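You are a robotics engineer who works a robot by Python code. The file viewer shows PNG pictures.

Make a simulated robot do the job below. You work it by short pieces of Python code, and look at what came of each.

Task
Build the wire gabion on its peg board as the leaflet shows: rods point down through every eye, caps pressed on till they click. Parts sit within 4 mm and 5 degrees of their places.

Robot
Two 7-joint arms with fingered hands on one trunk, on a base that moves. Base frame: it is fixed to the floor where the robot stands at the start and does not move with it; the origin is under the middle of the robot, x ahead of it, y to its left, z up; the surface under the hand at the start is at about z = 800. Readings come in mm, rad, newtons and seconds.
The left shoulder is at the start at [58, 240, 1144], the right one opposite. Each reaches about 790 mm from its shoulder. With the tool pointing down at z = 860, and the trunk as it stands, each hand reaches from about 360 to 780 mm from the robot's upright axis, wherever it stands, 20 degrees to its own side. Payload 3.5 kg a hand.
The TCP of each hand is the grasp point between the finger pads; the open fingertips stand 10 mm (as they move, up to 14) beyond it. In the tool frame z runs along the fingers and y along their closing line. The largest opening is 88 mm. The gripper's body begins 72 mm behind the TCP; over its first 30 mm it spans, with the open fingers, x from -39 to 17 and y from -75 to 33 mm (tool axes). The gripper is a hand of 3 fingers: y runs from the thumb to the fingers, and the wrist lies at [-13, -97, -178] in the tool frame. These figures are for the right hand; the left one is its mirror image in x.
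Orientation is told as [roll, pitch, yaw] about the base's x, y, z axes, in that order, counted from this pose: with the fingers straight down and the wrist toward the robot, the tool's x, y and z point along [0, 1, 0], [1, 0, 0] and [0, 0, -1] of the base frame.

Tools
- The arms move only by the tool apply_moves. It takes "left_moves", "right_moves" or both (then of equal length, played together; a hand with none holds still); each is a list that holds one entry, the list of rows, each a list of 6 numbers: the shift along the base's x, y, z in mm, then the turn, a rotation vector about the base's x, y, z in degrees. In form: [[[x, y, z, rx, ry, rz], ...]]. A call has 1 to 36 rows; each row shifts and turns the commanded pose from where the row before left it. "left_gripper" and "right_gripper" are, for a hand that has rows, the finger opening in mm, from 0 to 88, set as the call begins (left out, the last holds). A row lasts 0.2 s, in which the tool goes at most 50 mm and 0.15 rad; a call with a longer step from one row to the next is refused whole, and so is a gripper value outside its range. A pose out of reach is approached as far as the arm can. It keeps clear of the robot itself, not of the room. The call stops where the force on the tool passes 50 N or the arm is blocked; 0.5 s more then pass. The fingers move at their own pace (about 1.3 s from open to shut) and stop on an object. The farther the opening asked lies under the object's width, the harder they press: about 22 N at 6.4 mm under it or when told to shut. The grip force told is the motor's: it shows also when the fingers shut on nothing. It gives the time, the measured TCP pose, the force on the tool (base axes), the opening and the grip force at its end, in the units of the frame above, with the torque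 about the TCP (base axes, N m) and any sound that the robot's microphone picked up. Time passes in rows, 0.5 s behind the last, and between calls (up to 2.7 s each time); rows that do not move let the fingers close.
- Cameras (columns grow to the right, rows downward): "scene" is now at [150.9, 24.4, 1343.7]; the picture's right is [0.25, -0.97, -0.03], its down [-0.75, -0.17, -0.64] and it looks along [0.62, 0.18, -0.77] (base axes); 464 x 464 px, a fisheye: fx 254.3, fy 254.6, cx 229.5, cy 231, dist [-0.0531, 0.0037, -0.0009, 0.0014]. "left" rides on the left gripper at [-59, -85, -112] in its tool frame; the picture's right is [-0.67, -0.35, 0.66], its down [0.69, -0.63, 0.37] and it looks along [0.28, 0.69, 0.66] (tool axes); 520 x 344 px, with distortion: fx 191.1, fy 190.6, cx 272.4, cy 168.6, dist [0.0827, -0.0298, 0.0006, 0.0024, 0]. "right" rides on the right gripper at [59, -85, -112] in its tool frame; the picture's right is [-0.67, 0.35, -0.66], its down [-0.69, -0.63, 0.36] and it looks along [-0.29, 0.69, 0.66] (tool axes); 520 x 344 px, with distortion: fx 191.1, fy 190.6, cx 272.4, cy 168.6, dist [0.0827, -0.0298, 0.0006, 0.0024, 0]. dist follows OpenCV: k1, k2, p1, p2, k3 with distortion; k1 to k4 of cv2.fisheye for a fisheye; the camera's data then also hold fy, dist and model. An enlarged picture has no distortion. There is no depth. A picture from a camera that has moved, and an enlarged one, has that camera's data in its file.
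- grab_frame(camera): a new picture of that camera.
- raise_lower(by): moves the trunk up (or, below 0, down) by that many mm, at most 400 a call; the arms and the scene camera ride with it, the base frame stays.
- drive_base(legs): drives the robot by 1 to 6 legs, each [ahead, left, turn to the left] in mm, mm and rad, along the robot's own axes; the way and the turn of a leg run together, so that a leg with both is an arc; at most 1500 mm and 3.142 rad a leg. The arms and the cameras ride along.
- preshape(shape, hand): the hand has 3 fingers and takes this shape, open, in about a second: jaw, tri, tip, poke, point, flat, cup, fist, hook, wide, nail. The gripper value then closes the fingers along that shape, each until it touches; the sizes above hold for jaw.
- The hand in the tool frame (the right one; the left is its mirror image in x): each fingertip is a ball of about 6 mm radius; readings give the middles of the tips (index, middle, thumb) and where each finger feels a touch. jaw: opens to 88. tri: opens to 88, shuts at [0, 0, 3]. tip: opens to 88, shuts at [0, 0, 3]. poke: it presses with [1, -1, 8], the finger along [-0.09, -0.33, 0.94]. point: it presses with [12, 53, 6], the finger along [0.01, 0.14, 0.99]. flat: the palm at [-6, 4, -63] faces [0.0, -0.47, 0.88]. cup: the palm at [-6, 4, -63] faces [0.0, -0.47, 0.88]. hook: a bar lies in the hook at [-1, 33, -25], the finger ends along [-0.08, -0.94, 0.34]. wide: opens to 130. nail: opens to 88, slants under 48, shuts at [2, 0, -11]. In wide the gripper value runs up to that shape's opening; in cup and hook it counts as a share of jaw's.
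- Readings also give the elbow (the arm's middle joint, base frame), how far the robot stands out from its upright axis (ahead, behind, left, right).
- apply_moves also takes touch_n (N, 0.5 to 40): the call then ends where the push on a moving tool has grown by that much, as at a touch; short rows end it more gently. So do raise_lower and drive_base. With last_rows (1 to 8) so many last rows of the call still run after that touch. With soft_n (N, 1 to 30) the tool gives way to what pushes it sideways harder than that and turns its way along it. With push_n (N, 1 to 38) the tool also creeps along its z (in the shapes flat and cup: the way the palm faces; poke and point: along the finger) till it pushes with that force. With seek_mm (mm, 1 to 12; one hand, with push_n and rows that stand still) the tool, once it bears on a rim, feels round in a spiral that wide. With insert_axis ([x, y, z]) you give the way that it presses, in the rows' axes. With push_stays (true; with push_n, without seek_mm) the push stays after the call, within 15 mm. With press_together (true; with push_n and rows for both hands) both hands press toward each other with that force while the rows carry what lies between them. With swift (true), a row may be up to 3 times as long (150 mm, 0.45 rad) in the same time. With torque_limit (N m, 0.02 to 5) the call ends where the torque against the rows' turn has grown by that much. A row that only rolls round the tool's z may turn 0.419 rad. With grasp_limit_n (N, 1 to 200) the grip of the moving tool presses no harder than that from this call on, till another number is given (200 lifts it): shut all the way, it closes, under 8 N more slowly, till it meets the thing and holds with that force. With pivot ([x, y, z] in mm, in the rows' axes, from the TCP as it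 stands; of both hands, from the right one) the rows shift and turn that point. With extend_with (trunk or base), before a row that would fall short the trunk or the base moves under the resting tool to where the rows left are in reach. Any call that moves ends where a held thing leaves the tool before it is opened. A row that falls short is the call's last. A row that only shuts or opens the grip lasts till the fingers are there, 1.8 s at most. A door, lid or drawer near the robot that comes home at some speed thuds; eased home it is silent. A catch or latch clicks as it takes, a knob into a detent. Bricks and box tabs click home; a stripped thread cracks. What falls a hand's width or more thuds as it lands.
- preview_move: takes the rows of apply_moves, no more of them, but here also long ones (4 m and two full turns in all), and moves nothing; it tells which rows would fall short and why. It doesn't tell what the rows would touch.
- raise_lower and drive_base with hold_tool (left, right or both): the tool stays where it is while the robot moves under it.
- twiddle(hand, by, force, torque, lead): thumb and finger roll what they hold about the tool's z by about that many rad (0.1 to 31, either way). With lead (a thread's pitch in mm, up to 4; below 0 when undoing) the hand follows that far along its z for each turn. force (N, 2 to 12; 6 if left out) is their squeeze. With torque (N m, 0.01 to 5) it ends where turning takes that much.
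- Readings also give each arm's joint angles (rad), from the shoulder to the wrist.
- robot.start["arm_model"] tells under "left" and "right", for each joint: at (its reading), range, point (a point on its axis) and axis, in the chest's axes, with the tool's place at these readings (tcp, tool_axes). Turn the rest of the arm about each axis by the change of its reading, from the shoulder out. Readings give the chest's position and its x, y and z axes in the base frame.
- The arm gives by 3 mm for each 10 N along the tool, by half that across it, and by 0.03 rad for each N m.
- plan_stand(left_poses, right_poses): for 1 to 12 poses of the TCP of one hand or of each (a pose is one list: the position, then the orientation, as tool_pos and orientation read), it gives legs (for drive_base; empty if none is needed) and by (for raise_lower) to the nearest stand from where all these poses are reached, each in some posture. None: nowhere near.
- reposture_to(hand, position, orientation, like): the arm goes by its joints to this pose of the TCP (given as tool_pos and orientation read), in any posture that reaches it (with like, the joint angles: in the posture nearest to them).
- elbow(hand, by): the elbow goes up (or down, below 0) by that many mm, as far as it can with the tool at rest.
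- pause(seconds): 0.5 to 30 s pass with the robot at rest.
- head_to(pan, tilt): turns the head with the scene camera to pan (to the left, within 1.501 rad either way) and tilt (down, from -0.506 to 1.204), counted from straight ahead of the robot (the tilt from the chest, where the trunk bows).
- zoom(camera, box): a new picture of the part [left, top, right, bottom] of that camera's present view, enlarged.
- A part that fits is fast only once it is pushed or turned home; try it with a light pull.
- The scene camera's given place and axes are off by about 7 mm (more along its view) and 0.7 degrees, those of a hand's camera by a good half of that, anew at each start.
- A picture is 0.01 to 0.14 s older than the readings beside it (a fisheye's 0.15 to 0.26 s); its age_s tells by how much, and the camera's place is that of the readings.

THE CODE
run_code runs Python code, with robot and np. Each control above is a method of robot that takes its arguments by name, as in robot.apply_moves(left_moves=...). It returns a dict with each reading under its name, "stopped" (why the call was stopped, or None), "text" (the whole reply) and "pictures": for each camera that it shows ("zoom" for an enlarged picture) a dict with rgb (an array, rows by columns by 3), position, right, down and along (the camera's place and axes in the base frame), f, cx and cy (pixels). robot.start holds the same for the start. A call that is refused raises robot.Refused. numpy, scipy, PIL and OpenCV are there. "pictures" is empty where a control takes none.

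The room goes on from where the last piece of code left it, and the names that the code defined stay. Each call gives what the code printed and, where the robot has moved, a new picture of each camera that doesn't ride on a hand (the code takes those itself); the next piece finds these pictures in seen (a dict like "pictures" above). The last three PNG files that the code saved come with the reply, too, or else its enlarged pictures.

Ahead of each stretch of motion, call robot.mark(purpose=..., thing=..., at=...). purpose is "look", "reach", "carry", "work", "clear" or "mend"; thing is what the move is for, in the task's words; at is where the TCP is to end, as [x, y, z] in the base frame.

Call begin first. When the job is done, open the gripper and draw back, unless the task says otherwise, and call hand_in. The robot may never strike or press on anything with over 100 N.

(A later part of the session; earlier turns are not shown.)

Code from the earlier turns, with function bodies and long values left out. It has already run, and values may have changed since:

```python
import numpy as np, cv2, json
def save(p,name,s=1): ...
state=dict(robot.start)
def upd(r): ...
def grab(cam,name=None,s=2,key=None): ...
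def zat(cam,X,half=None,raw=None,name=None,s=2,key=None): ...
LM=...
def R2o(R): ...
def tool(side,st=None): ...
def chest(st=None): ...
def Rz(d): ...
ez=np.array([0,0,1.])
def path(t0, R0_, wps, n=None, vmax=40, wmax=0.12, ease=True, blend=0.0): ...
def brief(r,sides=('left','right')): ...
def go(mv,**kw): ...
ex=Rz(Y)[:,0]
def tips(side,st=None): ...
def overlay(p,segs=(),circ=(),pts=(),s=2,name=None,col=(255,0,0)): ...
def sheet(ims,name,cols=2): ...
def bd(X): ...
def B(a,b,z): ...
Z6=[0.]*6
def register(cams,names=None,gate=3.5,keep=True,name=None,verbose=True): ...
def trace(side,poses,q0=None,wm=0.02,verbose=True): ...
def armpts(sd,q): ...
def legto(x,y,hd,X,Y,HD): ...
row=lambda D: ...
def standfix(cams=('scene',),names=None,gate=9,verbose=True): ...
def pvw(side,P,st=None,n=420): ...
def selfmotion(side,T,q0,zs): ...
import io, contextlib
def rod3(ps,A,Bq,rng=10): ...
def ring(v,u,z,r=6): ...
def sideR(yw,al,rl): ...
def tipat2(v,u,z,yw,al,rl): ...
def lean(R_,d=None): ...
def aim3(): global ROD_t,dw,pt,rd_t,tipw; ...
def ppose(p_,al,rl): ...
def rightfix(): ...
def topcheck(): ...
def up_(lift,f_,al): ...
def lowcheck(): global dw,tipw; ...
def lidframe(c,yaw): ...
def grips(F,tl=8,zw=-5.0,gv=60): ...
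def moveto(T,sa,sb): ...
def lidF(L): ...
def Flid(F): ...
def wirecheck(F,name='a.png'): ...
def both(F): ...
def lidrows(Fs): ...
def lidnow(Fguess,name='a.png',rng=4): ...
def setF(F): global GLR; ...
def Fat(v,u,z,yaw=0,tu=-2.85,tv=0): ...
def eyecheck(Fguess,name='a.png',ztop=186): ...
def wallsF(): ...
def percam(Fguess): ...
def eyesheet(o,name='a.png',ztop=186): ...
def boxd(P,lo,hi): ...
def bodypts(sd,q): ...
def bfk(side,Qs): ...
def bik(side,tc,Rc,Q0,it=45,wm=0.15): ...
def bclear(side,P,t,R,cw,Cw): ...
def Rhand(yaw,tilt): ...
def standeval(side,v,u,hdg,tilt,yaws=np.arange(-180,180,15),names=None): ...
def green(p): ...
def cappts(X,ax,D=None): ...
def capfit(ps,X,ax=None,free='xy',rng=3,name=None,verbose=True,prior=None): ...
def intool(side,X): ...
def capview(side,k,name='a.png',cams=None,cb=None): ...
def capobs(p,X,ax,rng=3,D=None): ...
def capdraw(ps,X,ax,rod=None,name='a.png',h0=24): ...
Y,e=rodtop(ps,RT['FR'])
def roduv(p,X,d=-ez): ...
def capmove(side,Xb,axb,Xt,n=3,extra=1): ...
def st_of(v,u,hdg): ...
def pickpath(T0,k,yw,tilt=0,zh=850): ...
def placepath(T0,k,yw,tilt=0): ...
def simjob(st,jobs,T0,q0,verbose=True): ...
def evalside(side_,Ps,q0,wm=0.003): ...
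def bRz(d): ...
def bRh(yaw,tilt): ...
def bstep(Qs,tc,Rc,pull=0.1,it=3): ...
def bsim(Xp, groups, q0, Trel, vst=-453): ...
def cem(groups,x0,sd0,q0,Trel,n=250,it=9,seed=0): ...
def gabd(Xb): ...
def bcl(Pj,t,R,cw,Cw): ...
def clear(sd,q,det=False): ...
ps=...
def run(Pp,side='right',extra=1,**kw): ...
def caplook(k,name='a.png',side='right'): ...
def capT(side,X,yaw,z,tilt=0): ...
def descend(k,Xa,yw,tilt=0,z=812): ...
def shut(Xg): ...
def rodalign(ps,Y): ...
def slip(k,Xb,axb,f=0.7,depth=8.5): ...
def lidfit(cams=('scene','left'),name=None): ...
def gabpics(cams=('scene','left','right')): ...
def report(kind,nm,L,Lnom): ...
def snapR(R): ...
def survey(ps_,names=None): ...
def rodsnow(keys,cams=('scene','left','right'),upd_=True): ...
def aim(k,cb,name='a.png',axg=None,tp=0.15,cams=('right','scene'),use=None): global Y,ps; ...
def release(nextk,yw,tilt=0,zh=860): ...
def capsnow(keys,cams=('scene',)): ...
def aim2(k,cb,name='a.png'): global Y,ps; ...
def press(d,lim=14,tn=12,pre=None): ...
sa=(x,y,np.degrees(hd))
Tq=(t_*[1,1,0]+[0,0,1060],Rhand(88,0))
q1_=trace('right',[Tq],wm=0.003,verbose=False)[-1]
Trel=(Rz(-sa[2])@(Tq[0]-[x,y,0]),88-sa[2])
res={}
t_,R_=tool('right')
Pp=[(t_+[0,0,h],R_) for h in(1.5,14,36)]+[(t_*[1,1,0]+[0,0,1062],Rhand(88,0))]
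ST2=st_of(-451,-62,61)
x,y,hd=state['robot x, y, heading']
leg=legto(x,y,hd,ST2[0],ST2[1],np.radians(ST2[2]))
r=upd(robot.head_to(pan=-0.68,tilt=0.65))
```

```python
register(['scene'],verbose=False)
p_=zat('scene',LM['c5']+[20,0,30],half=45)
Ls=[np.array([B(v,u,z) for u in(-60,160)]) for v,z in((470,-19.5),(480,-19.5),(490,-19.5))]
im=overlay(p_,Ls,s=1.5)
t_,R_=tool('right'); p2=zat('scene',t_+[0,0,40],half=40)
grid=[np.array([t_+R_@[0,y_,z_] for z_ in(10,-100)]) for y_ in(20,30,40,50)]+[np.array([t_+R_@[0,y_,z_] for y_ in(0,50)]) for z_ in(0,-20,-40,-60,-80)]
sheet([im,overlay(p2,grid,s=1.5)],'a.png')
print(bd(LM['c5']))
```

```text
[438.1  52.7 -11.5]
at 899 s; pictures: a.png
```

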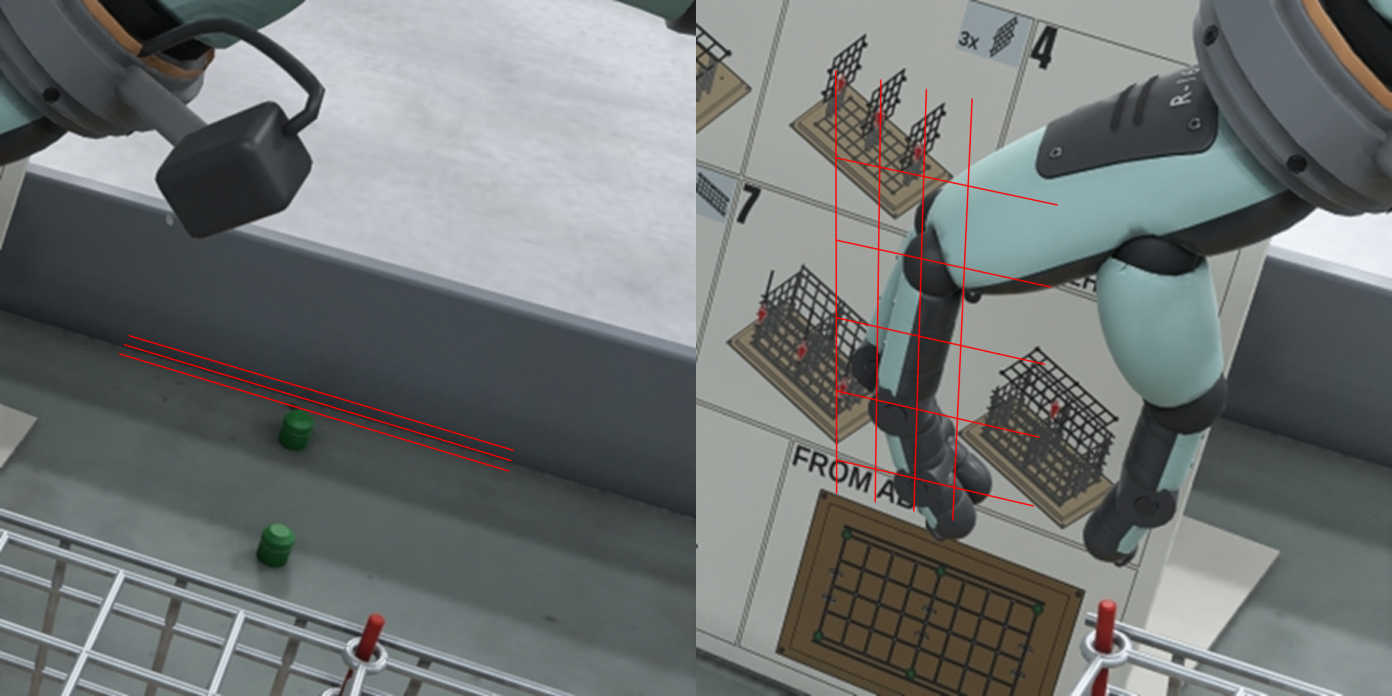

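```python
def lipgap(T,op):
    t,R=T; s=(op-27)/2; pts=[([6,34.5+0.85*s,-22],9),([-11,34.5+0.85*s,-22],9),([5.5,29+s,-7],8),([-9.5,29+s,-7],8),([6,24,-60],10),([-13,24,-60],10),([5.5,19.5+s,2],6.5),([-9,19.5+s,2],6.5)]
    return min(478-bd(t+R@np.array(p))[0]-r_ for p,r_ in pts)
T0=tool('right'); q0_=state['right_joint angles']
for yw in(20,30,40,50):
    for tl in(8,12,16):
        Pa=pickpath(T0,'c5',yw,tl,905); Tg=capT('right',LM['c5'],yw,812.5,tl); Pa+=path(*Pa[-1],[Tg],n=4)
        qs,tx=evalside('right',Pa,q0_); print(yw,tl,'lip gap %.1f'%lipgap(Tg,20),tx,'clear gab %.0f'%clear('right',qs[-1],True)['gab'],qs[-1].round(2).tolist(),pvw('right',Pa)[:60])
```

```text
20 8 lip gap 1.5 err 0.1 min|q6| 0.58 margins [1.94, 0.58, 1.65, 0.41, 0.74, 1.84, 1.64] maxstep 0.20 clear gab 21 [0.81, 1.18, -0.91, 0.57, 1.34, -0.58, 0.75] every row is in reach
20 12 lip gap 3.3 err 0.1 min|q6| 0.50 margins [1.92, 0.55, 1.6, 0.39, 0.75, 1.85, 1.54] maxstep 0.19 clear gab 15 [0.77, 1.22, -0.96, 0.69, 1.14, -0.5, 1.0] every row is in reach
20 16 lip gap 5.3 err 0.1 min|q6| 0.46 margins [1.89, 0.52, 1.57, 0.36, 0.75, 1.86, 1.42] maxstep 0.19 clear gab 12 [0.73, 1.25, -0.99, 0.77, 0.88, -0.46, 1.28] every row is in reach
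30 8 lip gap 1.6 err 0.1 min|q6| 0.53 margins [1.93, 0.56, 1.69, 0.42, 0.74, 1.84, 1.87] maxstep 0.20 clear gab 18 [0.79, 1.16, -0.83, 0.48, 1.67, -0.53, 0.21] every row is in reach
30 12 lip gap 3.3 err 0.1 min|q6| 0.39 margins [1.89, 0.52, 1.62, 0.41, 0.74, 1.85, 1.77] maxstep 0.19 clear gab 11 [0.74, 1.22, -0.92, 0.62, 1.54, -0.39, 0.4] every row is in reach
30 16 lip gap 5.2 err 0.1 min|q6| 0.25 margins [1.89, 0.49, 1.51, 0.38, 0.75, 1.86, 1.62] maxstep 0.20 clear gab 14 [0.74, 1.27, -1.06, 0.71, 1.29, -0.25, 0.72] every row is in reach
40 8 lip gap 2.6 err 0.8 min|q6| 0.62 margins [1.92, 0.54, 1.68, 0.19, 0.74, 1.85, 2.12] maxstep 0.21 clear gab 15 [0.86, 1.07, -0.68, 0.22, 2.05, -0.63, -0.44] every row is in reach
40 12 lip gap 4.2 err 0.1 min|q6| 0.48 margins [1.87, 0.5, 1.64, 0.41, 0.74, 1.86, 2.05] maxstep 0.20 clear gab 7 [0.73, 1.15, -0.7, 0.44, 2.02, -0.49, -0.35] every row is in reach
40 16 lip gap 5.8 err 0.1 min|q6| 0.35 margins [1.8, 0.47, 1.57, 0.41, 0.74, 1.87, 1.9] maxstep 0.22 clear gab -6 [0.65, 1.18, -0.7, 0.56, 2.01, -0.36, -0.34] every row is in reach
50 8 lip gap 4.5 err 4.6 min|q6| 0.63 margins [1.92, 0.53, 1.66, 0.16, 0.53, 1.85, 2.25] maxstep 0.24 clear gab 14 [0.85, 1.08, -0.74, 0.19, 2.33, -0.67, -0.75] right hand would fall short: row 18, 19 (row 18: the arm is 
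50 12 lip gap 5.9 err 2.8 min|q6| 0.48 margins [1.9, 0.49, 1.61, 0.16, 0.46, 1.87, 2.14] maxstep 0.23 clear gab 9 [0.82, 1.07, -0.67, 0.19, 2.4, -0.66, -0.86] right hand would fall short: row 18, 19 (row 18: the arm is 
50 16 lip gap 7.3 err 1.3 min|q6| 0.34 margins [1.84, 0.46, 1.56, 0.17, 0.39, 1.88, 2.03] maxstep 0.22 clear gab 4 [0.79, 1.07, -0.6, 0.2, 2.47, -0.64, -0.98] right hand would fall short: row 19 (row 19: the arm is stre
at 899 s; pictures: scene
```

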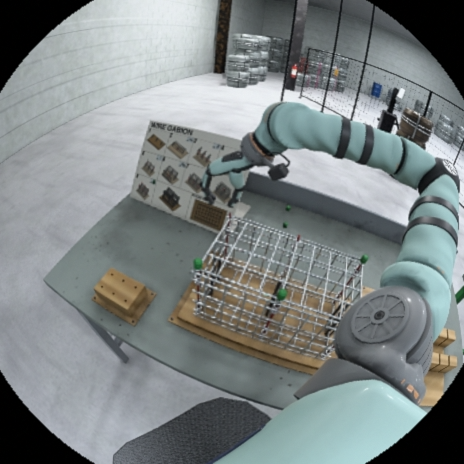

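```python
for yw,tl in((15,12),(10,10),(20,12)):
    Pa=pickpath(T0,'c5',yw,tl,875); qs,tx=evalside('right',Pa,q0_); print(yw,tl,tx,[round(clear('right',q_,True)['gab']) for q_ in qs]); z0=armpts('right',qs[-1])[0][3][2]
    Tg=capT('right',LM['c5'],yw,812.5,tl); Pd=path(*Pa[-1],[Tg],n=4); print('  lip',[round(lipgap(T_,17),1) for T_ in Pa[-3:]+Pd])
    for dz in(0,15,30):
        with contextlib.redirect_stdout(io.StringIO()): qe=selfmotion('right',Pa[-1],qs[-1],[z0+dz/2,z0+dz])[-1]
        q2,tx=evalside('right',Pd,qe); Pb=placepath(Tg,'BL',95,tl); q3,tx3=evalside('right',Pb,q2[-1])
        print('  elbow +%d'%dz,'gab %.0f'%clear('right',q2[-1],True)['gab'],q2[-1].round(2).tolist(),'| back',tx3,min(round(clear('right',q_,True)['gab']) for q_ in q3))
```

```text
15 12 err 0.1 min|q6| 0.73 margins [1.91, 0.56, 1.63, 0.37, 0.75, 1.81, 1.44] maxstep 0.19 [94, 92, 92, 91, 92, 93, 96, 99, 103, 108, 104, 99, 107, 111, 103, 94, 81, 58, 46]
  lip [np.float64(15.8), np.float64(7.1), np.float64(4.8), np.float64(4.8), np.float64(4.8), np.float64(4.8), np.float64(4.8)]
  elbow +0 gab 16 [0.78, 1.21, -0.97, 0.7, 1.04, -0.59, 1.19] | back err 0.1 min|q6| 0.47 margins [1.88, 0.5, 1.58, 0.39, 0.64, 1.74, 1.39] maxstep 0.28 24
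  elbow +15 gab 29 [0.86, 1.24, -1.19, 0.7, 1.11, -0.53, 1.25] | back err 0.1 min|q6| 0.48 margins [1.81, 0.52, 1.38, 0.39, 0.68, 1.74, 1.39] maxstep 0.28 39
  elbow +30 gab 43 [0.96, 1.26, -1.45, 0.7, 1.19, -0.46, 1.32] | back err 0.1 min|q6| 0.49 margins [1.6, 0.53, 1.12, 0.38, 0.71, 1.73, 1.39] maxstep 0.27 55
10 10 err 0.1 min|q6| 0.85 margins [1.93, 0.58, 1.65, 0.38, 0.75, 1.69, 1.4] maxstep 0.20 [94, 92, 92, 91, 92, 93, 95, 98, 102, 106, 107, 100, 107, 109, 101, 92, 76, 55, 44]
  lip [np.float64(16.1), np.float64(6.8), np.float64(4.4), np.float64(4.4), np.float64(4.4), np.float64(4.4), np.float64(4.4)]
  elbow +0 gab 22 [0.82, 1.17, -0.95, 0.63, 1.07, -0.69, 1.22] | back err 0.1 min|q6| 0.54 margins [1.91, 0.52, 1.62, 0.41, 0.67, 1.64, 1.35] maxstep 0.26 26
  elbow +15 gab 31 [0.89, 1.2, -1.17, 0.64, 1.17, -0.63, 1.27] | back err 0.1 min|q6| 0.55 margins [1.82, 0.54, 1.4, 0.4, 0.7, 1.64, 1.34] maxstep 0.26 40
  elbow +30 gab 41 [0.98, 1.22, -1.42, 0.64, 1.28, -0.57, 1.31] | back err 0.1 min|q6| 0.56 margins [1.6, 0.55, 1.14, 0.39, 0.72, 1.64, 1.34] maxstep 0.25 56
20 12 err 0.1 min|q6| 0.64 margins [1.9, 0.55, 1.62, 0.39, 0.75, 1.85, 1.54] maxstep 0.20 [94, 92, 91, 91, 93, 95, 98, 103, 108, 109, 103, 107, 113, 105, 96, 85, 61, 48]
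  lip [np.float64(16.3), np.float64(6.9), np.float64(4.5), np.float64(4.5), np.float64(4.5), np.float64(4.5), np.float64(4.5)]
  elbow +0 gab 15 [0.77, 1.23, -0.98, 0.69, 1.14, -0.5, 1.0] | back err 0.1 min|q6| 0.47 margins [1.87, 0.5, 1.58, 0.39, 0.64, 1.86, 1.48] maxstep 0.29 25
  elbow +15 gab 28 [0.85, 1.25, -1.21, 0.69, 1.21, -0.44, 1.07] | back err 0.1 min|q6| 0.48 margins [1.82, 0.52, 1.36, 0.39, 0.68, 1.84, 1.49] maxstep 0.28 40
  elbow +30 gab 43 [0.96, 1.27, -1.48, 0.69, 1.3, -0.36, 1.13] | back err 0.1 min|q6| 0.41 margins [1.6, 0.53, 1.09, 0.38, 0.71, 1.83, 1.49] maxstep 0.27 55
at 899 s; pictures: none, as the robot has not moved
```

```python
YW5,TL5=12,11
Pa=pickpath(tool('right'),'c5',YW5,TL5,872); Pa=[(t-5*ex*min(1,i/10),R) for i,(t,R) in enumerate(Pa)]
r=run(Pa,right_gripper=18)
Xa=caplook('c5'); print(state['right_fingertips'])
t_,R_=tool('right'); p_=grab('right'); Ls=[np.array([B(v,u,z) for u in np.linspace(-20,120,8)]) for v,z in((478,-19.5),(478,60))]
p3=zat('right',Xa+[20,0,20],half=110)
register(['scene'],verbose=False); p2=zat('scene',B(70,-90,215),half=70)
sheet([overlay(p3,Ls,s=1.3),overlay(p2,s=1.3)],'b.png'); print(bd(np.array(state['right_elbow'])))
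```

```text
19 err 0.1 min|q6| 0.81 margins [1.91, 0.57, 1.64, 0.37, 0.75, 1.73, 1.39] maxstep 0.20 [94, 92, 92, 91, 92, 93, 95, 97, 95, 90, 85, 83, 81, 72, 67, 66, 73, 56, 45] every row is in reach
stopped: None clock 904.1
right [973.1, 366.3, 871.8] [-0.06, -11.06, 12.09] F [-0.1, 0.6, 0.3] M [-0.03, 0.01, 0.0] w 17.7 g 0.1 q [0.778, 1.374, -0.902, 0.937, 1.096, -0.817, 1.323] elb [646.8, 135.5, 1112.9]
  > right joints allow a turn about the tool's z of: [0.873, -0.349]
   model [0.8, 1.36, -0.93, 0.91, 1.1, -0.81, 1.31] clear now 46
cap n [90] med res 0.11 bottom [980.6 364.8 800. ] axis deg [-0. -0.] 
cap n [90] med res 0.05 bottom [981.9 364.5 798.2] axis deg [-0. -0.] 
vs LM [ 1.3  0.1 -0. ] in tool [-3.  -6.9 71.8]
[[6.0, 15.2, 3.8], [-8.8, 15.2, 3.1], [0.3, -15.9, 3.8]]
[  86.5 -146.   293.4]
at 904 s; pictures: scene, a.png, b.png
```

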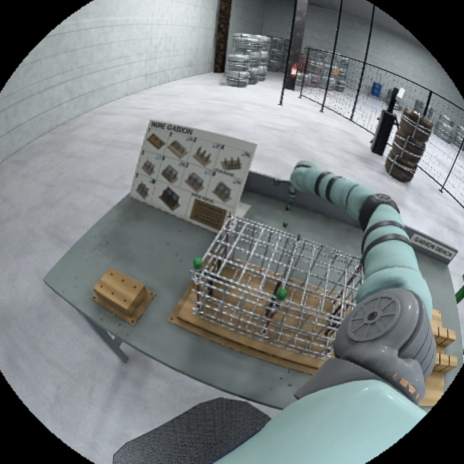

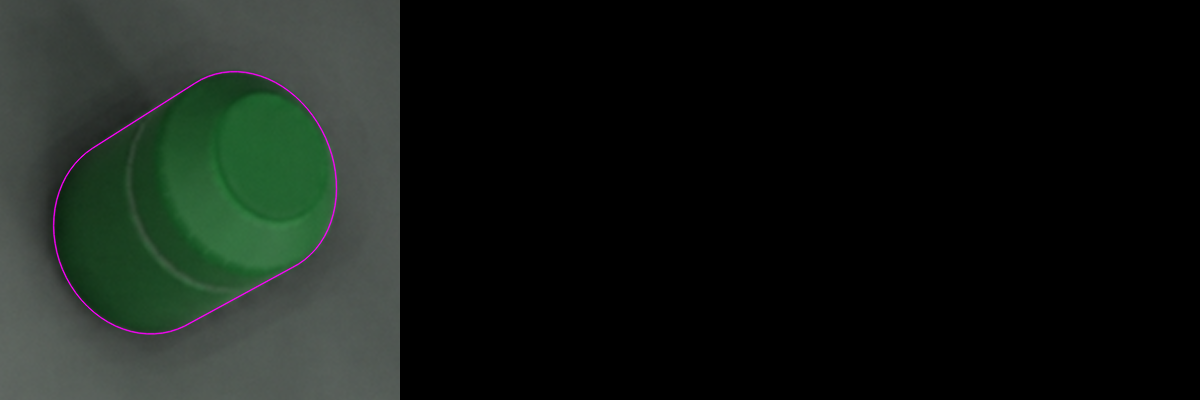

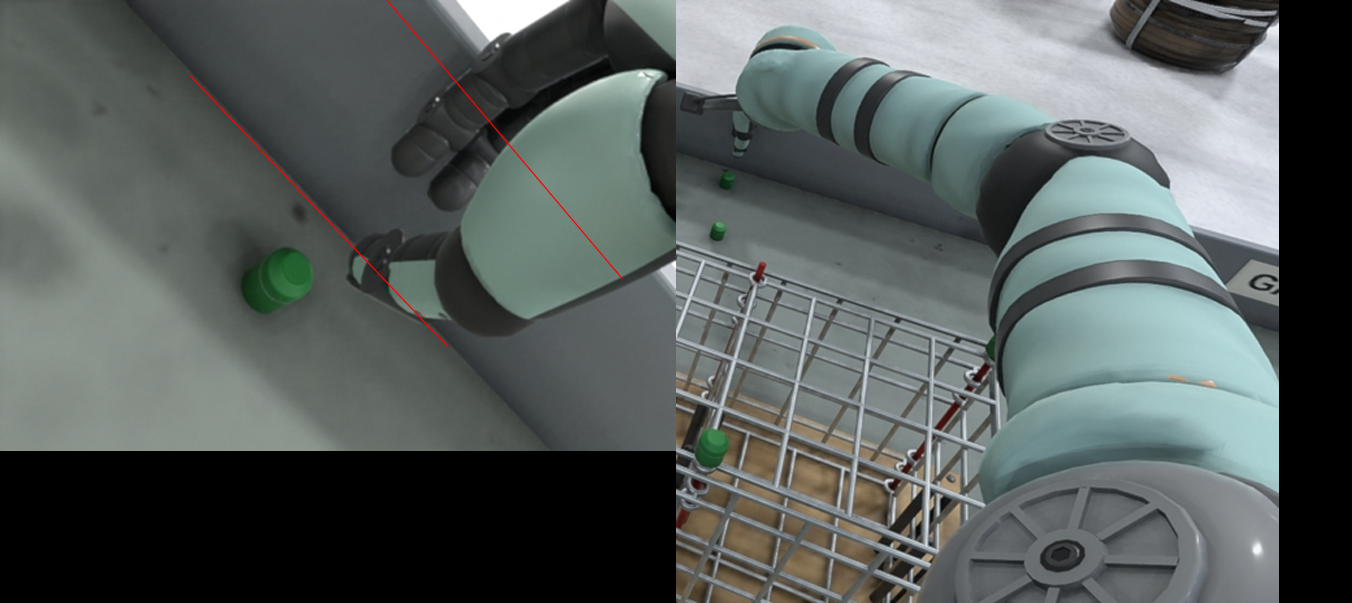

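```python
r=upd(robot.elbow(hand='right',by=20)); brief(r,['right'])
def descend(k,Xa,yw,tilt=0,z=812,**kw):
    T=capT('right',Xa,yw,z,tilt); T=(T[0]-(T[1]@[0,0,3])*[1,1,0],T[1]); t_,R_=tool('right')
    Pp=path(t_,R_,[(T[0]*[1,1,0]+[0,0,min(t_[2]-5,835)],T[1]),T],vmax=14); print([round(lipgap(T_,18),1) for T_ in Pp]); r=run(Pp,**kw)
    LM[k]=Xa+8*ez; Xg=caplook(k); save(zat('right',Xg+8*ez,half=90),'b.png',1.3); return Xg
Xg=descend('c5',Xa-0.3*ex,YW5,TL5,z=813,touch_n=3)
print(intool('right',Xg+10*ez).round(1),tips('right'))
```

```text
stopped: None clock 904.9
right [973.0, 366.6, 872.0] [-0.06, -11.17, 12.09] F [-0.5, 1.7, 0.1] M [0.02, 0.02, 0.01] w 17.7 g 0.2 q [0.878, 1.405, -1.117, 0.939, 1.145, -0.752, 1.37] elb [652.2, 140.8, 1129.6]
[np.float64(9.0), np.float64(7.1), np.float64(5.1), np.float64(3.8), np.float64(3.8), np.float64(3.8)]
6 err 0.1 min|q6| 0.60 margins [2.02, 1.19, 1.43, 0.63, 1.72, 2.12, 1.64] maxstep 0.06 [52, 46, 41, 36, 31, 29] every row is in reach
stopped: stopped in row 7 (right hand): the force on the tool changed by as much as was asked; the commanded pose now lies on the row's line, as far along as the tool got clock 908.1
right [980.4, 365.2, 813.4] [-0.17, -11.17, 12.09] F [-1.2, 0.4, 0.2] M [0.04, -0.08, -0.04] w 16.9 g 0.0 q [0.85, 1.23, -1.121, 0.689, 1.105, -0.609, 1.276] elb [639.9, 171.3, 1085.9]
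  > right_touch: [-, [-10.1, 43.6, -25.2], [2.7, -18.1, 9.6]]
  > right joints allow a turn about the tool's z of: [0.524, -0.175]
  > stopped in row 7 (right hand): the force on the tool changed by as much as was asked; the commanded pose now lies on the row's line, as far along as the tool got
   model [0.86, 1.22, -1.14, 0.67, 1.12, -0.6, 1.26] clear now 28
cap n [59] med res 0.10 bottom [979.6 366.7 800. ] axis deg [ 0. -0.] 
cap n [60] med res 0.12 bottom [979.4 366.7 800.3] axis deg [0. 0.] 
vs LM [-0.7  1.9  0. ] in tool [ 1.6 -3.  13.1]
[ 1.6 -1.1  3.2] [[994.5 374.3 812.6]
 [996.8 360.  812.8]
 [965.8 362.4 806.6]]
at 908 s; pictures: scene, a.png, b.png
```

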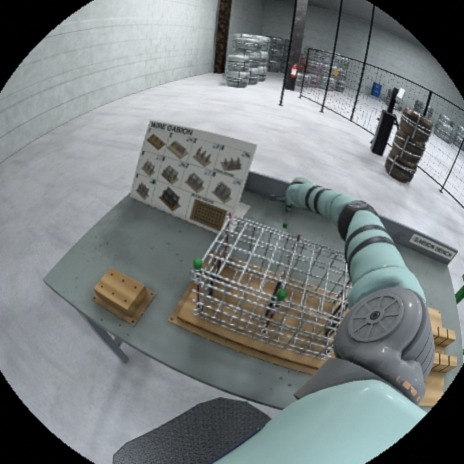

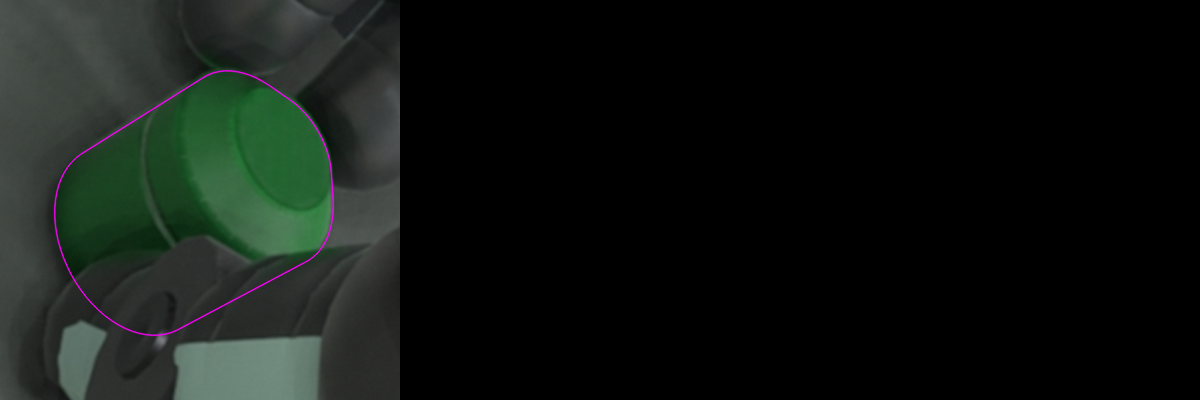

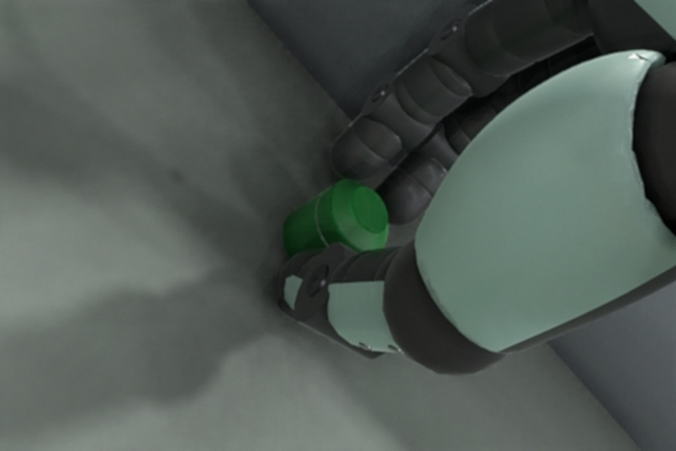

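```python
t_,R_=tool('right'); d=R_@[3.4,-1.2,0]; d[2]=1.2
r=go({'right_moves':[[row(d),Z6]]})
Xg=caplook('c5'); print(intool('right',Xg+10*ez).round(1))
def shut(Xg,h=9):
    t_,R_=tool('right'); c=intool('right',Xg+h*ez); d=R_@[c[0]+1.9,c[1]-0.1,0]; d[2]=0
    if np.linalg.norm(d)<0.9: d*=0
    state.pop('right_touch',None)
    r=go({'right_moves':[[row(d),Z6,Z6,Z6]]},right_gripper=0,grasp_limit_n=7)
    print(state['right_fingertips']); p_=zat('right',Xg+8*ez,half=50)
    X2,ax2,_=capfit([p_],Xg,free='xyt',rng=2.5,prior=[0.01,0.01,100,0.1,0.1],name='a.png'); cb=intool('right',X2); print('in tool',cb.round(1),np.degrees(tool('right')[1].T@ax2)[:2].round(1))
    tc=[l for l in r['text'].split('\n') if l.startswith('right_touch')]; ok=bool(tc) and ', -,' not in tc[0] and '[-,' not in tc[0] and ', -]' not in tc[0] and state['right_grip_width']>5
    return cb,ok
cb,ok=shut(Xg); print(ok); save(zat('right',Xg+8*ez,half=80),'b.png',1.3)
```

```text
stopped: None clock 909.7
right [978.4, 369.9, 814.9] [-0.06, -11.06, 12.09] F [0.0, -0.1, -0.1] M [0.03, 0.02, 0.01] w 17.4 g 0.0 q [0.852, 1.236, -1.119, 0.71, 1.094, -0.623, 1.299] elb [639.5, 171.9, 1086.1]
  > right joints allow a turn about the tool's z of: [0.524, -0.175]
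cap n [53] med res 0.10 bottom [979.1 366.  800. ] axis deg [ 0. -0.] 
cap n [52] med res 0.10 bottom [978.8 366.1 800.3] axis deg [ 0. -0.] 
vs LM [-1.2  1.2  0. ] in tool [-3.9 -2.9 14.6]
[-3.9 -1.   4.8]
stopped: None clock 911.0
right [975.9, 365.2, 814.0] [-0.06, -11.06, 12.09] F [0.4, 0.4, -0.9] M [0.0, 0.0, -0.01] w 7.9 g 6.7 q [0.841, 1.25, -1.119, 0.735, 1.084, -0.625, 1.318] elb [641.3, 163.7, 1086.8]
  > left_mean force: [-0.07, 0.19, -0.05]
  > right_mean force: [-0.4, 0.29, 0.46]
  > right_touch: [[3.1, 6.5, 3.0], [-7.0, 6.7, 2.4], [-0.5, -6.6, 1.8]]
  > right joints allow a turn about the tool's z of: [0.524, -0.175]
[[5.7, 10.2, 3.7], [-10.0, 10.1, 2.9], [-0.1, -11.0, 2.0]]
cap n [42] med res 0.12 bottom [980.2 364.1 800.1] axis deg [ 7.5 -0.6] 
in tool [-1.9  1.2 14.4] [-2.2 18. ]
True
at 911 s; pictures: scene, a.png, b.png
```

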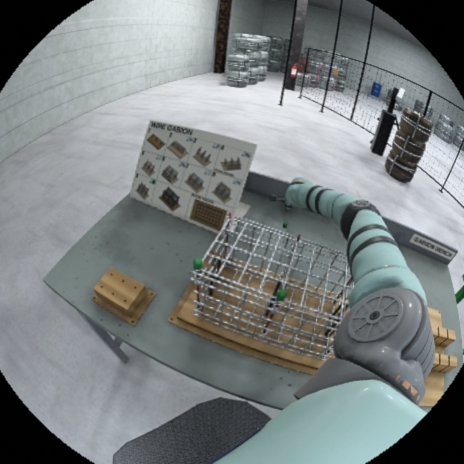

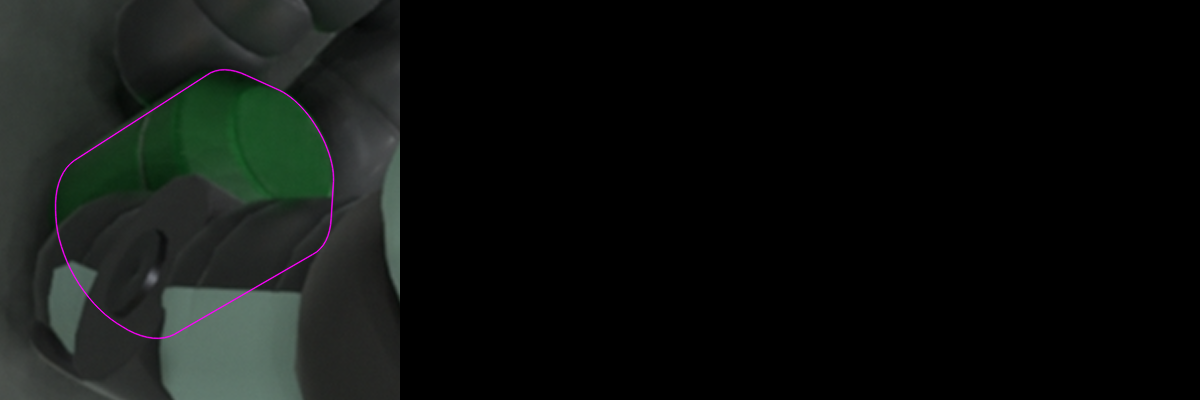

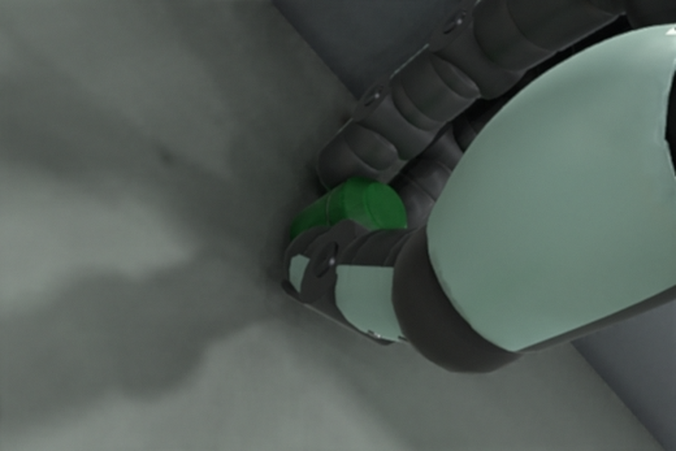

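```python
Pp=placepath(tool('right'),'BL',92,TL5-3); Pp[-1]=(Pp[-1][0]+[0,0,3],Pp[-1][1])
print([bd(p[0]).round(0).tolist() for p in Pp]); print([round(float(lipgap(T_,9)),1) for T_ in Pp[:5]])
robot.mark(purpose='carry',thing='cap',at=[float(v) for v in Pp[-1][0]-23*ez])
r=run(Pp); print(state['right_fingertips'])
X2,ax2=aim2('BL',np.array([-1.9,-1.3,13.5]))
```

```text
[[433.0, 53.0, 15.0], [429.0, 54.0, 55.0], [414.0, 57.0, 88.0], [385.0, 66.0, 111.0], [352.0, 77.0, 132.0], [319.0, 87.0, 153.0], [286.0, 97.0, 174.0], [253.0, 108.0, 195.0], [220.0, 118.0, 216.0], [192.0, 126.0, 232.0], [177.0, 131.0, 238.0], [167.0, 134.0, 238.0], [158.0, 137.0, 237.0], [148.0, 140.0, 237.0], [139.0, 143.0, 237.0], [130.0, 146.0, 237.0], [120.0, 148.0, 236.0], [110.0, 152.0, 235.0], [93.0, 157.0, 222.0], [79.0, 161.0, 210.0]]
[12.7, 16.7, 31.1, 59.8, 92.2]
20 err 0.1 min|q6| 0.62 margins [1.88, 0.55, 1.45, 0.39, 0.78, 1.62, 1.39] maxstep 0.22 [37, 58, 71, 64, 63, 64, 72, 76, 80, 87, 91, 93, 94, 95, 96, 94, 92, 88, 72, 59] every row is in reach
stopped: None clock 916.0
right [613.2, 440.6, 1030.1] [-0.06, -8.25, 91.9] F [0.7, 0.5, 0.2] M [-0.01, 0.0, 0.01] w 6.4 g 5.5 q [0.956, 1.967, -0.935, 2.121, 1.962, -0.602, 0.194] elb [614.4, 40.4, 1259.7]
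  > right_touch: [[3.2, 5.8, 3.2], [-6.7, 6.9, 2.9], [-0.4, -6.8, 2.9]]
  > right joints allow a turn about the tool's z of: [0.0, -1.396]
   model [1.06, 1.95, -1.03, 2.12, 1.94, -0.62, 0.21] clear now 62
[[5.5, 7.6, 2.7], [-8.7, 10.0, 2.4], [0.2, -10.9, 2.7]]
right n 23 rod aside [-0.2  0.1] sd 0.07; scene n 11 rod aside [ 0.1 -0.2] sd 0.08; 
cap n [40, 35] med res 0.12 bottom [ 617.2  441.8 1015.7] axis deg [1.5 4.8] 
cap-rod [ 3.5  1.1 10.4] in tool [-3.3 -0.7 14. ] board [  4.3   1.7 196.2]
at 916 s; pictures: scene, b.png, a.png
```

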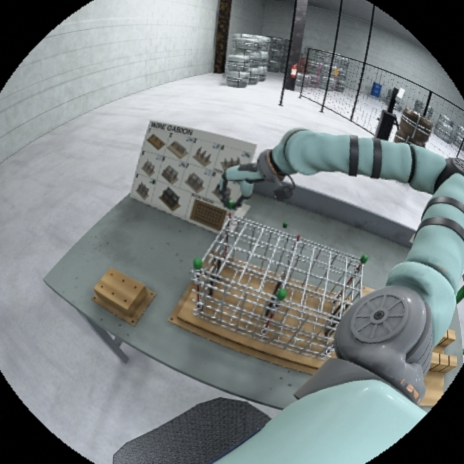

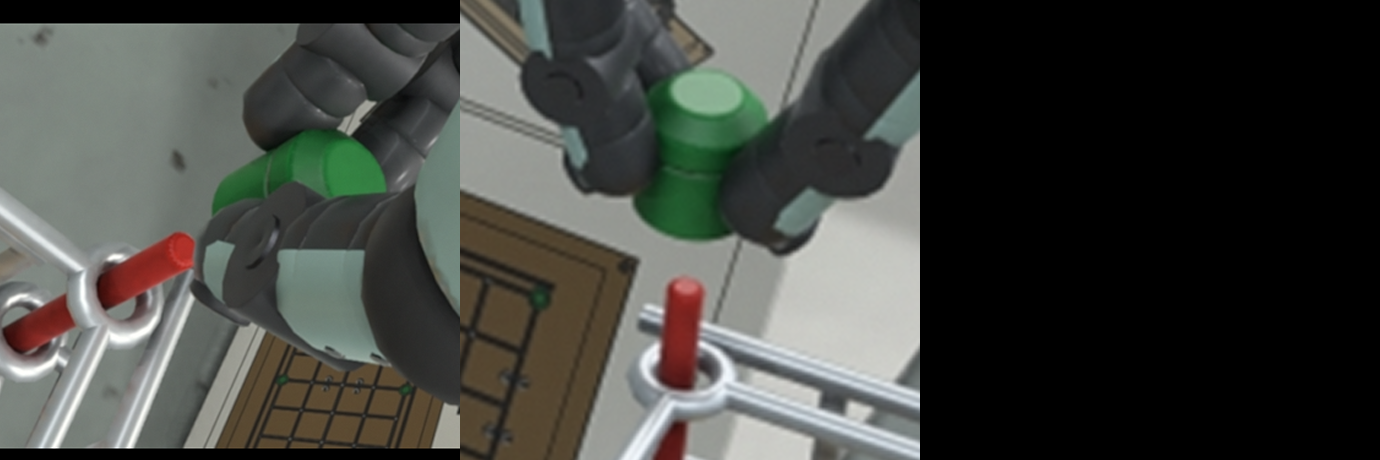

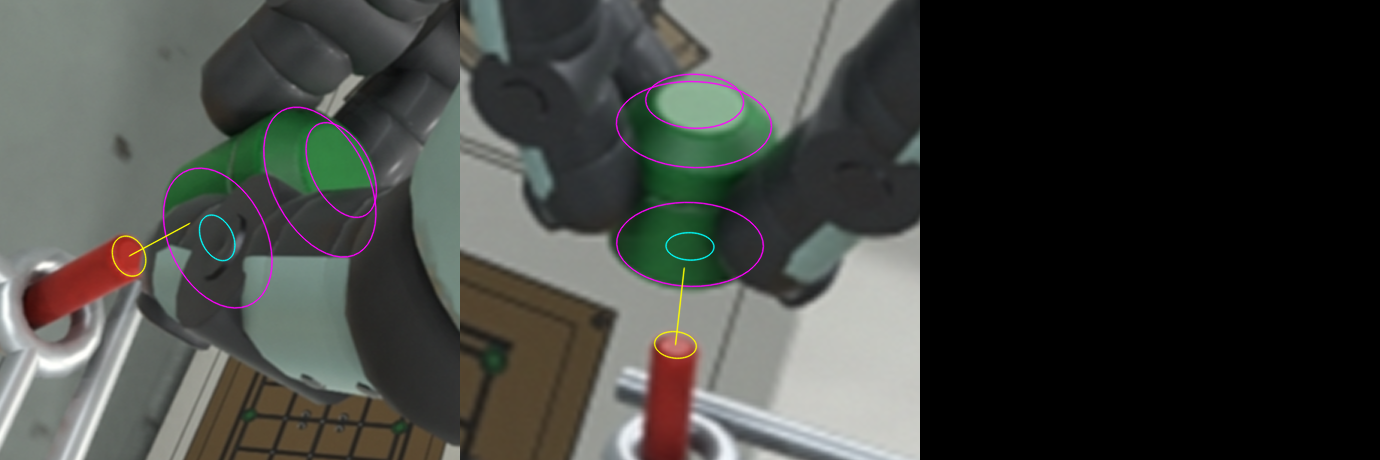

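```python
pa=rodalign(ps,Y); best=None
for ax_ in([0,0],[2,-4],[3,-8],[0,4]):
    a0=np.r_[np.radians(ax_),1]; a0/=np.linalg.norm(a0)
    Xi,ai,_=capfit(pa,X2+8*ax2-8*a0,a0,free='xyzt',rng=2.5,prior=[0.01,0.01,0.02,0.03,0.03]); print('   ',(Xi-Y).round(1))
    if ax_==[2,-4]: best=(Xi,ai)
capdraw(pa,*best,Y,h0=18)
```

```text
right n 23 rod aside [-0.2  0.1] sd 0.07; scene n 11 rod aside [ 0.1 -0.2] sd 0.08; 
cap n [39, 36] med res 0.09 bottom [ 616.9  441.8 1015.7] axis deg [3.5 5.4] 
    [ 3.2  1.  10.4]
cap n [39, 35] med res 0.09 bottom [ 617.2  441.8 1015.8] axis deg [0.1 5.1] 
    [ 3.6  1.1 10.5]
cap n [41, 38] med res 0.14 bottom [ 617.6  443.4 1015.8] axis deg [-2.4 -5.6] 
    [ 3.9  2.7 10.5]
cap n [42, 34] med res 0.10 bottom [ 617.2  441.8 1015.9] axis deg [-0.4  4.9] 
    [ 3.6  1.1 10.5]
at 916 s; pictures: a.png
```

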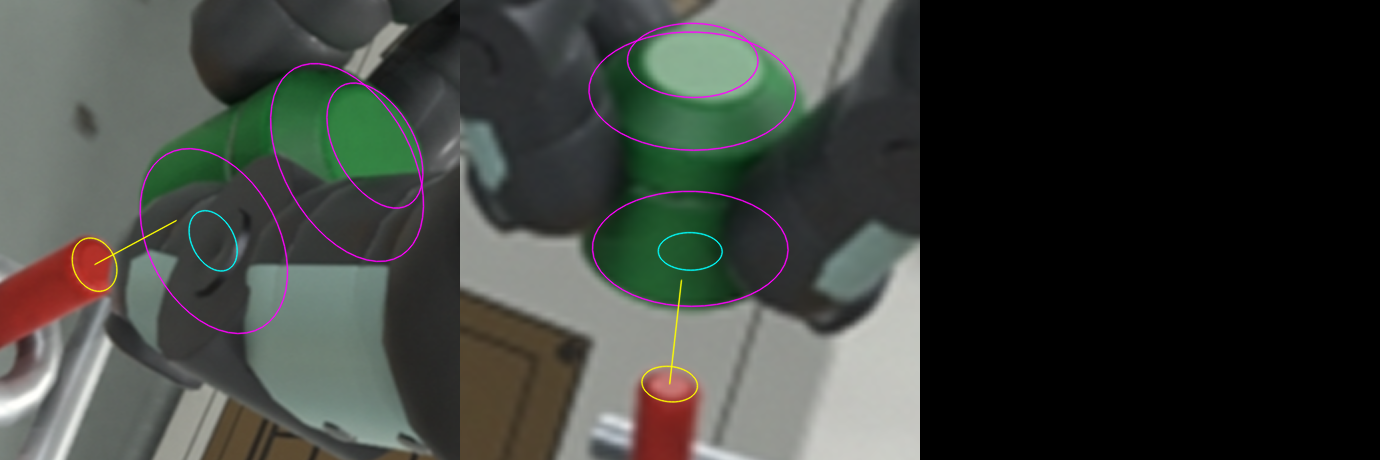

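```python
Xb=Y+[3.4,1.9,10.5]
cb=slip('BL',Xb,ez.copy(),depth=8)
X2,ax2=aim2('BL',np.array([-2.8,-1.0,13.5]))
```

```text
stopped: stopped in row 7 (right hand): the force on the tool changed by as much as was asked; the commanded pose now lies on the row's line, as far along as the tool got clock 918.0
right [610.3, 439.0, 1017.2] [-0.06, -8.25, 91.9] F [0.3, -0.3, 0.5] M [0.03, 0.01, -0.02] w 8.5 g 6.7 q [0.932, 1.962, -0.948, 2.142, 1.895, -0.559, 0.222] elb [616.3, 41.2, 1259.7]
  > right_touch: [[3.2, 5.3, 2.3], [-7.8, 6.7, 2.0], [-1.2, -7.8, 2.3]]
  > right joints allow a turn about the tool's z of: [0.0, 0.0]
  > stopped in row 7 (right hand): the force on the tool changed by as much as was asked; the commanded pose now lies on the row's line, as far along as the tool got
[[5.2, 6.5, 2.7], [-8.7, 10.0, 2.4], [0.0, -11.3, 1.4]]
right n 11 rod aside [ 0.2 -0.1] sd 0.11; scene n 15 rod aside [ 0.4 -0.9] sd 0.11; 
cap n [42, 44] med res 0.13 bottom [ 613.2  439.7 1005.9] axis deg [-4.8  0.4] 
cap-rod [-0.4 -1.   0.6] in tool [-3.9 -0.5 11.7] board [  0.2  -0.1 186.4]
at 918 s; pictures: scene, b.png, a.png
```

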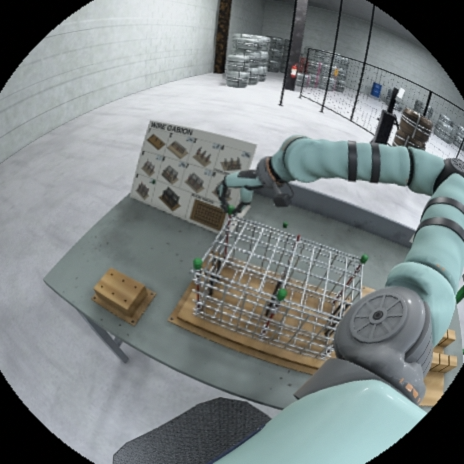

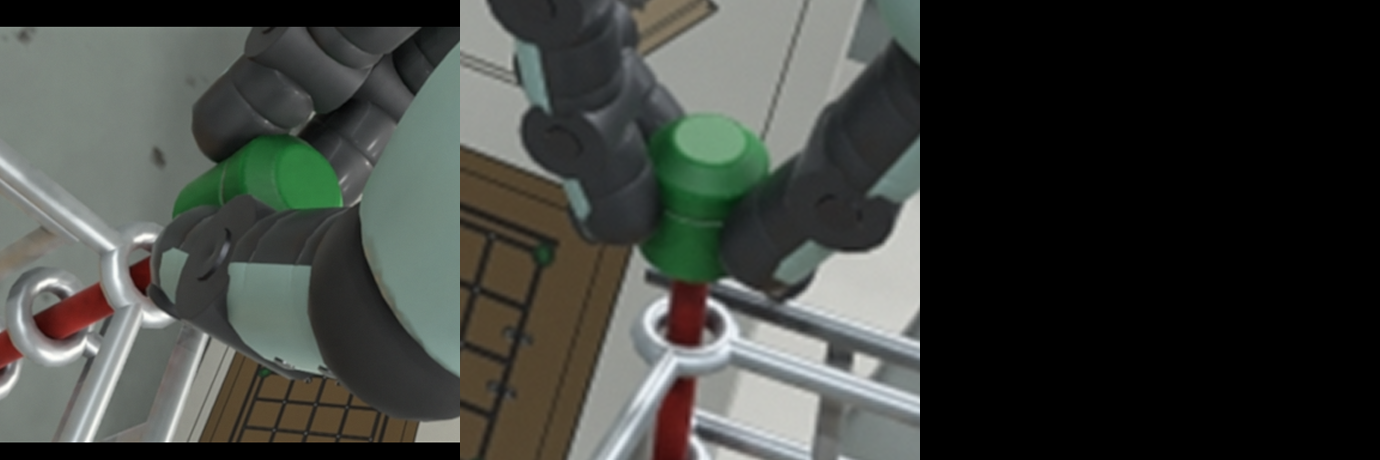

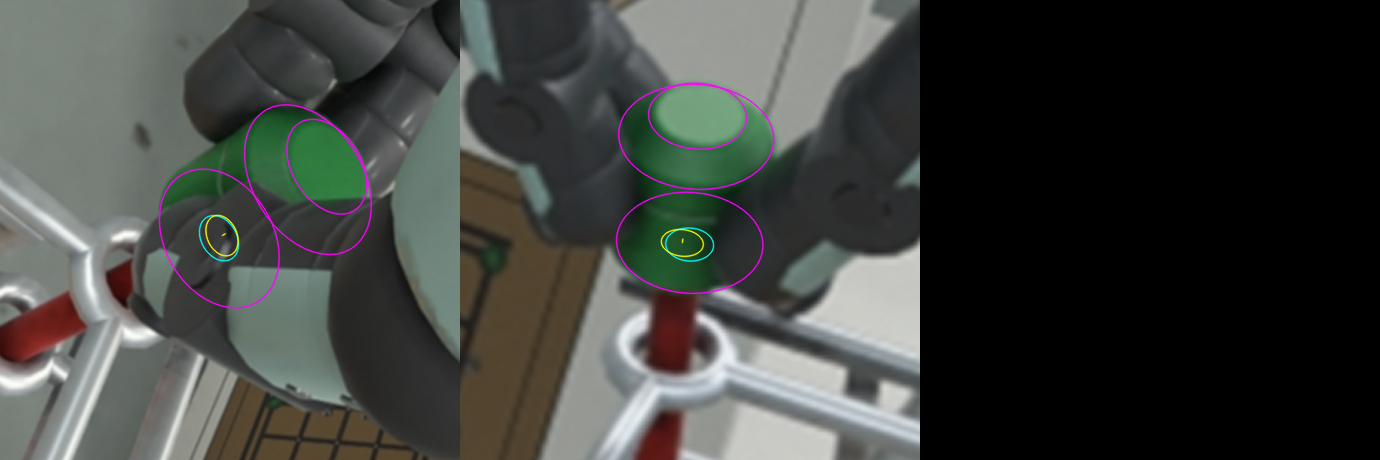

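```python
t_,R_=tool('right')
robot.mark(purpose='work',thing='cap',at=[float(v) for v in t_-11*ez])
axm=ez+0.7*(ax2-ez); axm/=np.linalg.norm(axm)
mv=capmove('right',X2,axm,X2+[0.6,1.15,1.8],n=2,extra=1); mv['right_moves'][0]=[row([0,0,1.0])]+mv['right_moves'][0]+[row([0,0,-1.0])]+[row([0,0,-1.7])]*6+[Z6]
r=go(mv,touch_n=3); print((tool('right')[0]-t_).round(1),state['right_fingertips'])
X2,ax2=aim2('BL',np.array([-3.5,-0.6,11.7]))
```

```text
stopped: stopped in row 9 (right hand): the force on the tool changed by as much as was asked; the commanded pose now lies on the row's line, as far along as the tool got clock 920.3
right [612.2, 439.5, 1017.9] [3.38, -8.94, 91.33] F [0.4, 0.5, 0.6] M [0.0, -0.01, -0.01] w 9.0 g 7.2 q [0.93, 1.958, -0.962, 2.105, 2.04, -0.539, 0.098] elb [616.2, 41.2, 1258.6]
  > right_touch: [[2.3, 4.4, 3.0], [-7.6, 7.3, 2.0], [-0.8, -7.2, 1.7]]
  > right joints allow a turn about the tool's z of: [0.0, -1.396]
  > stopped in row 9 (right hand): the force on the tool changed by as much as was asked; the commanded pose now lies on the row's line, as far along as the tool got
[1.9 0.5 0.7] [[5.2, 6.5, 2.7], [-9.3, 11.3, 3.0], [0.0, -11.3, 1.4]]
right n 13 rod aside [-0.3  0.1] sd 0.08; scene n 8 rod aside [ 0.1 -0.2] sd 0.07; 
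cap n [40, 38] med res 0.17 bottom [ 615.1  440.6 1005.1] axis deg [0.9 0.7] 
cap-rod [ 1.4 -0.1 -0.3] in tool [-3.9 -1.2 11. ] board [  2.1   0.7 185.5]
at 920 s; pictures: scene, b.png, a.png
```

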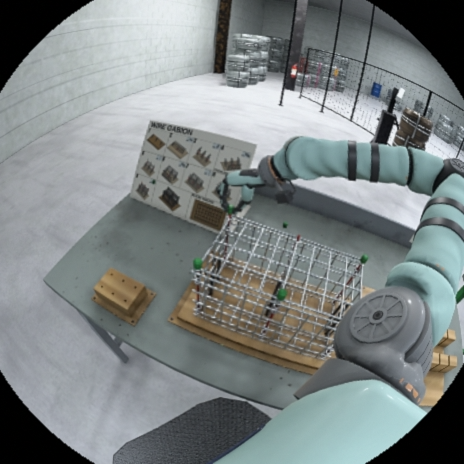

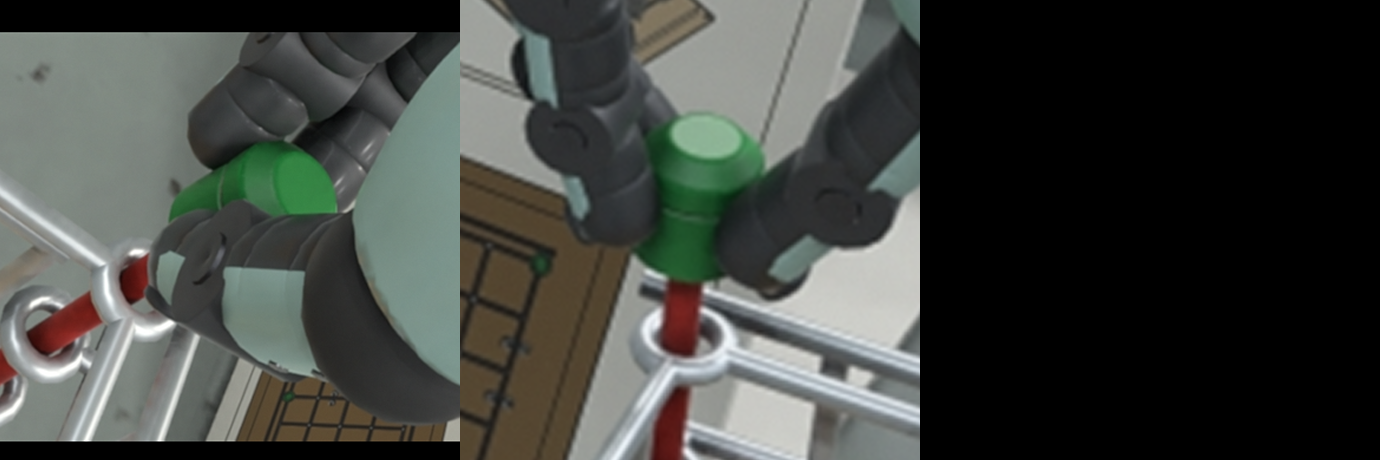

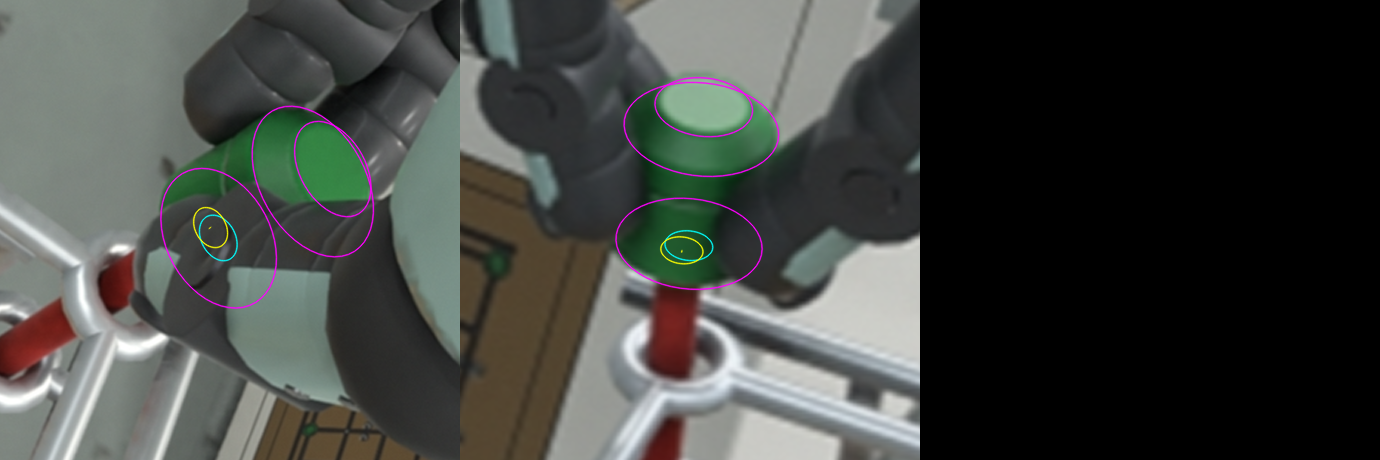

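```python
t_,R_=tool('right')
mv={'right_moves':[[row([-0.5,0.2,0])]*3+[Z6]+[row([0,0,-0.8])]*3+[row([0,0,-1.6])]*4+[Z6]]}
r=go(mv,touch_n=3); print((tool('right')[0]-t_).round(1),state['right_fingertips'])
X2,ax2=aim2('BL',np.array([-3.9,-1.0,11.0]))
```

```text
stopped: stopped in row 8 (right hand): the force on the tool changed by as much as was asked; the commanded pose now lies on the row's line, as far along as the tool got clock 922.5
right [609.6, 442.0, 1016.1] [3.38, -8.94, 91.33] F [-0.4, 0.0, -1.1] M [0.03, 0.01, 0.0] w 9.0 g 6.9 q [0.929, 1.957, -0.96, 2.108, 2.026, -0.538, 0.112] elb [617.7, 40.4, 1256.5]
  > right_touch: [[2.6, 5.1, 2.6], [-8.4, 7.1, 2.0], [-1.3, -7.7, 2.0]]
  > right joints allow a turn about the tool's z of: [0.0, -1.396]
  > stopped in row 8 (right hand): the force on the tool changed by as much as was asked; the commanded pose now lies on the row's line, as far along as the tool got
[-2.6  2.5 -1.8] [[5.2, 6.5, 2.7], [-9.3, 11.3, 3.0], [0.0, -11.3, 1.4]]
right n 11 rod aside [-0.4  0.2] sd 0.09; scene n 7 rod aside [ 0.  -0.1] sd 0.08; 
cap n [40, 39] med res 0.13 bottom [ 613.9  440.6 1004.9] axis deg [-1.6  0.5] 
cap-rod [ 0.2 -0.1 -0.4] in tool [-3.9 -2.   9.8] board [  0.9   0.8 185.4]
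at 922 s; pictures: scene, b.png, a.png
```

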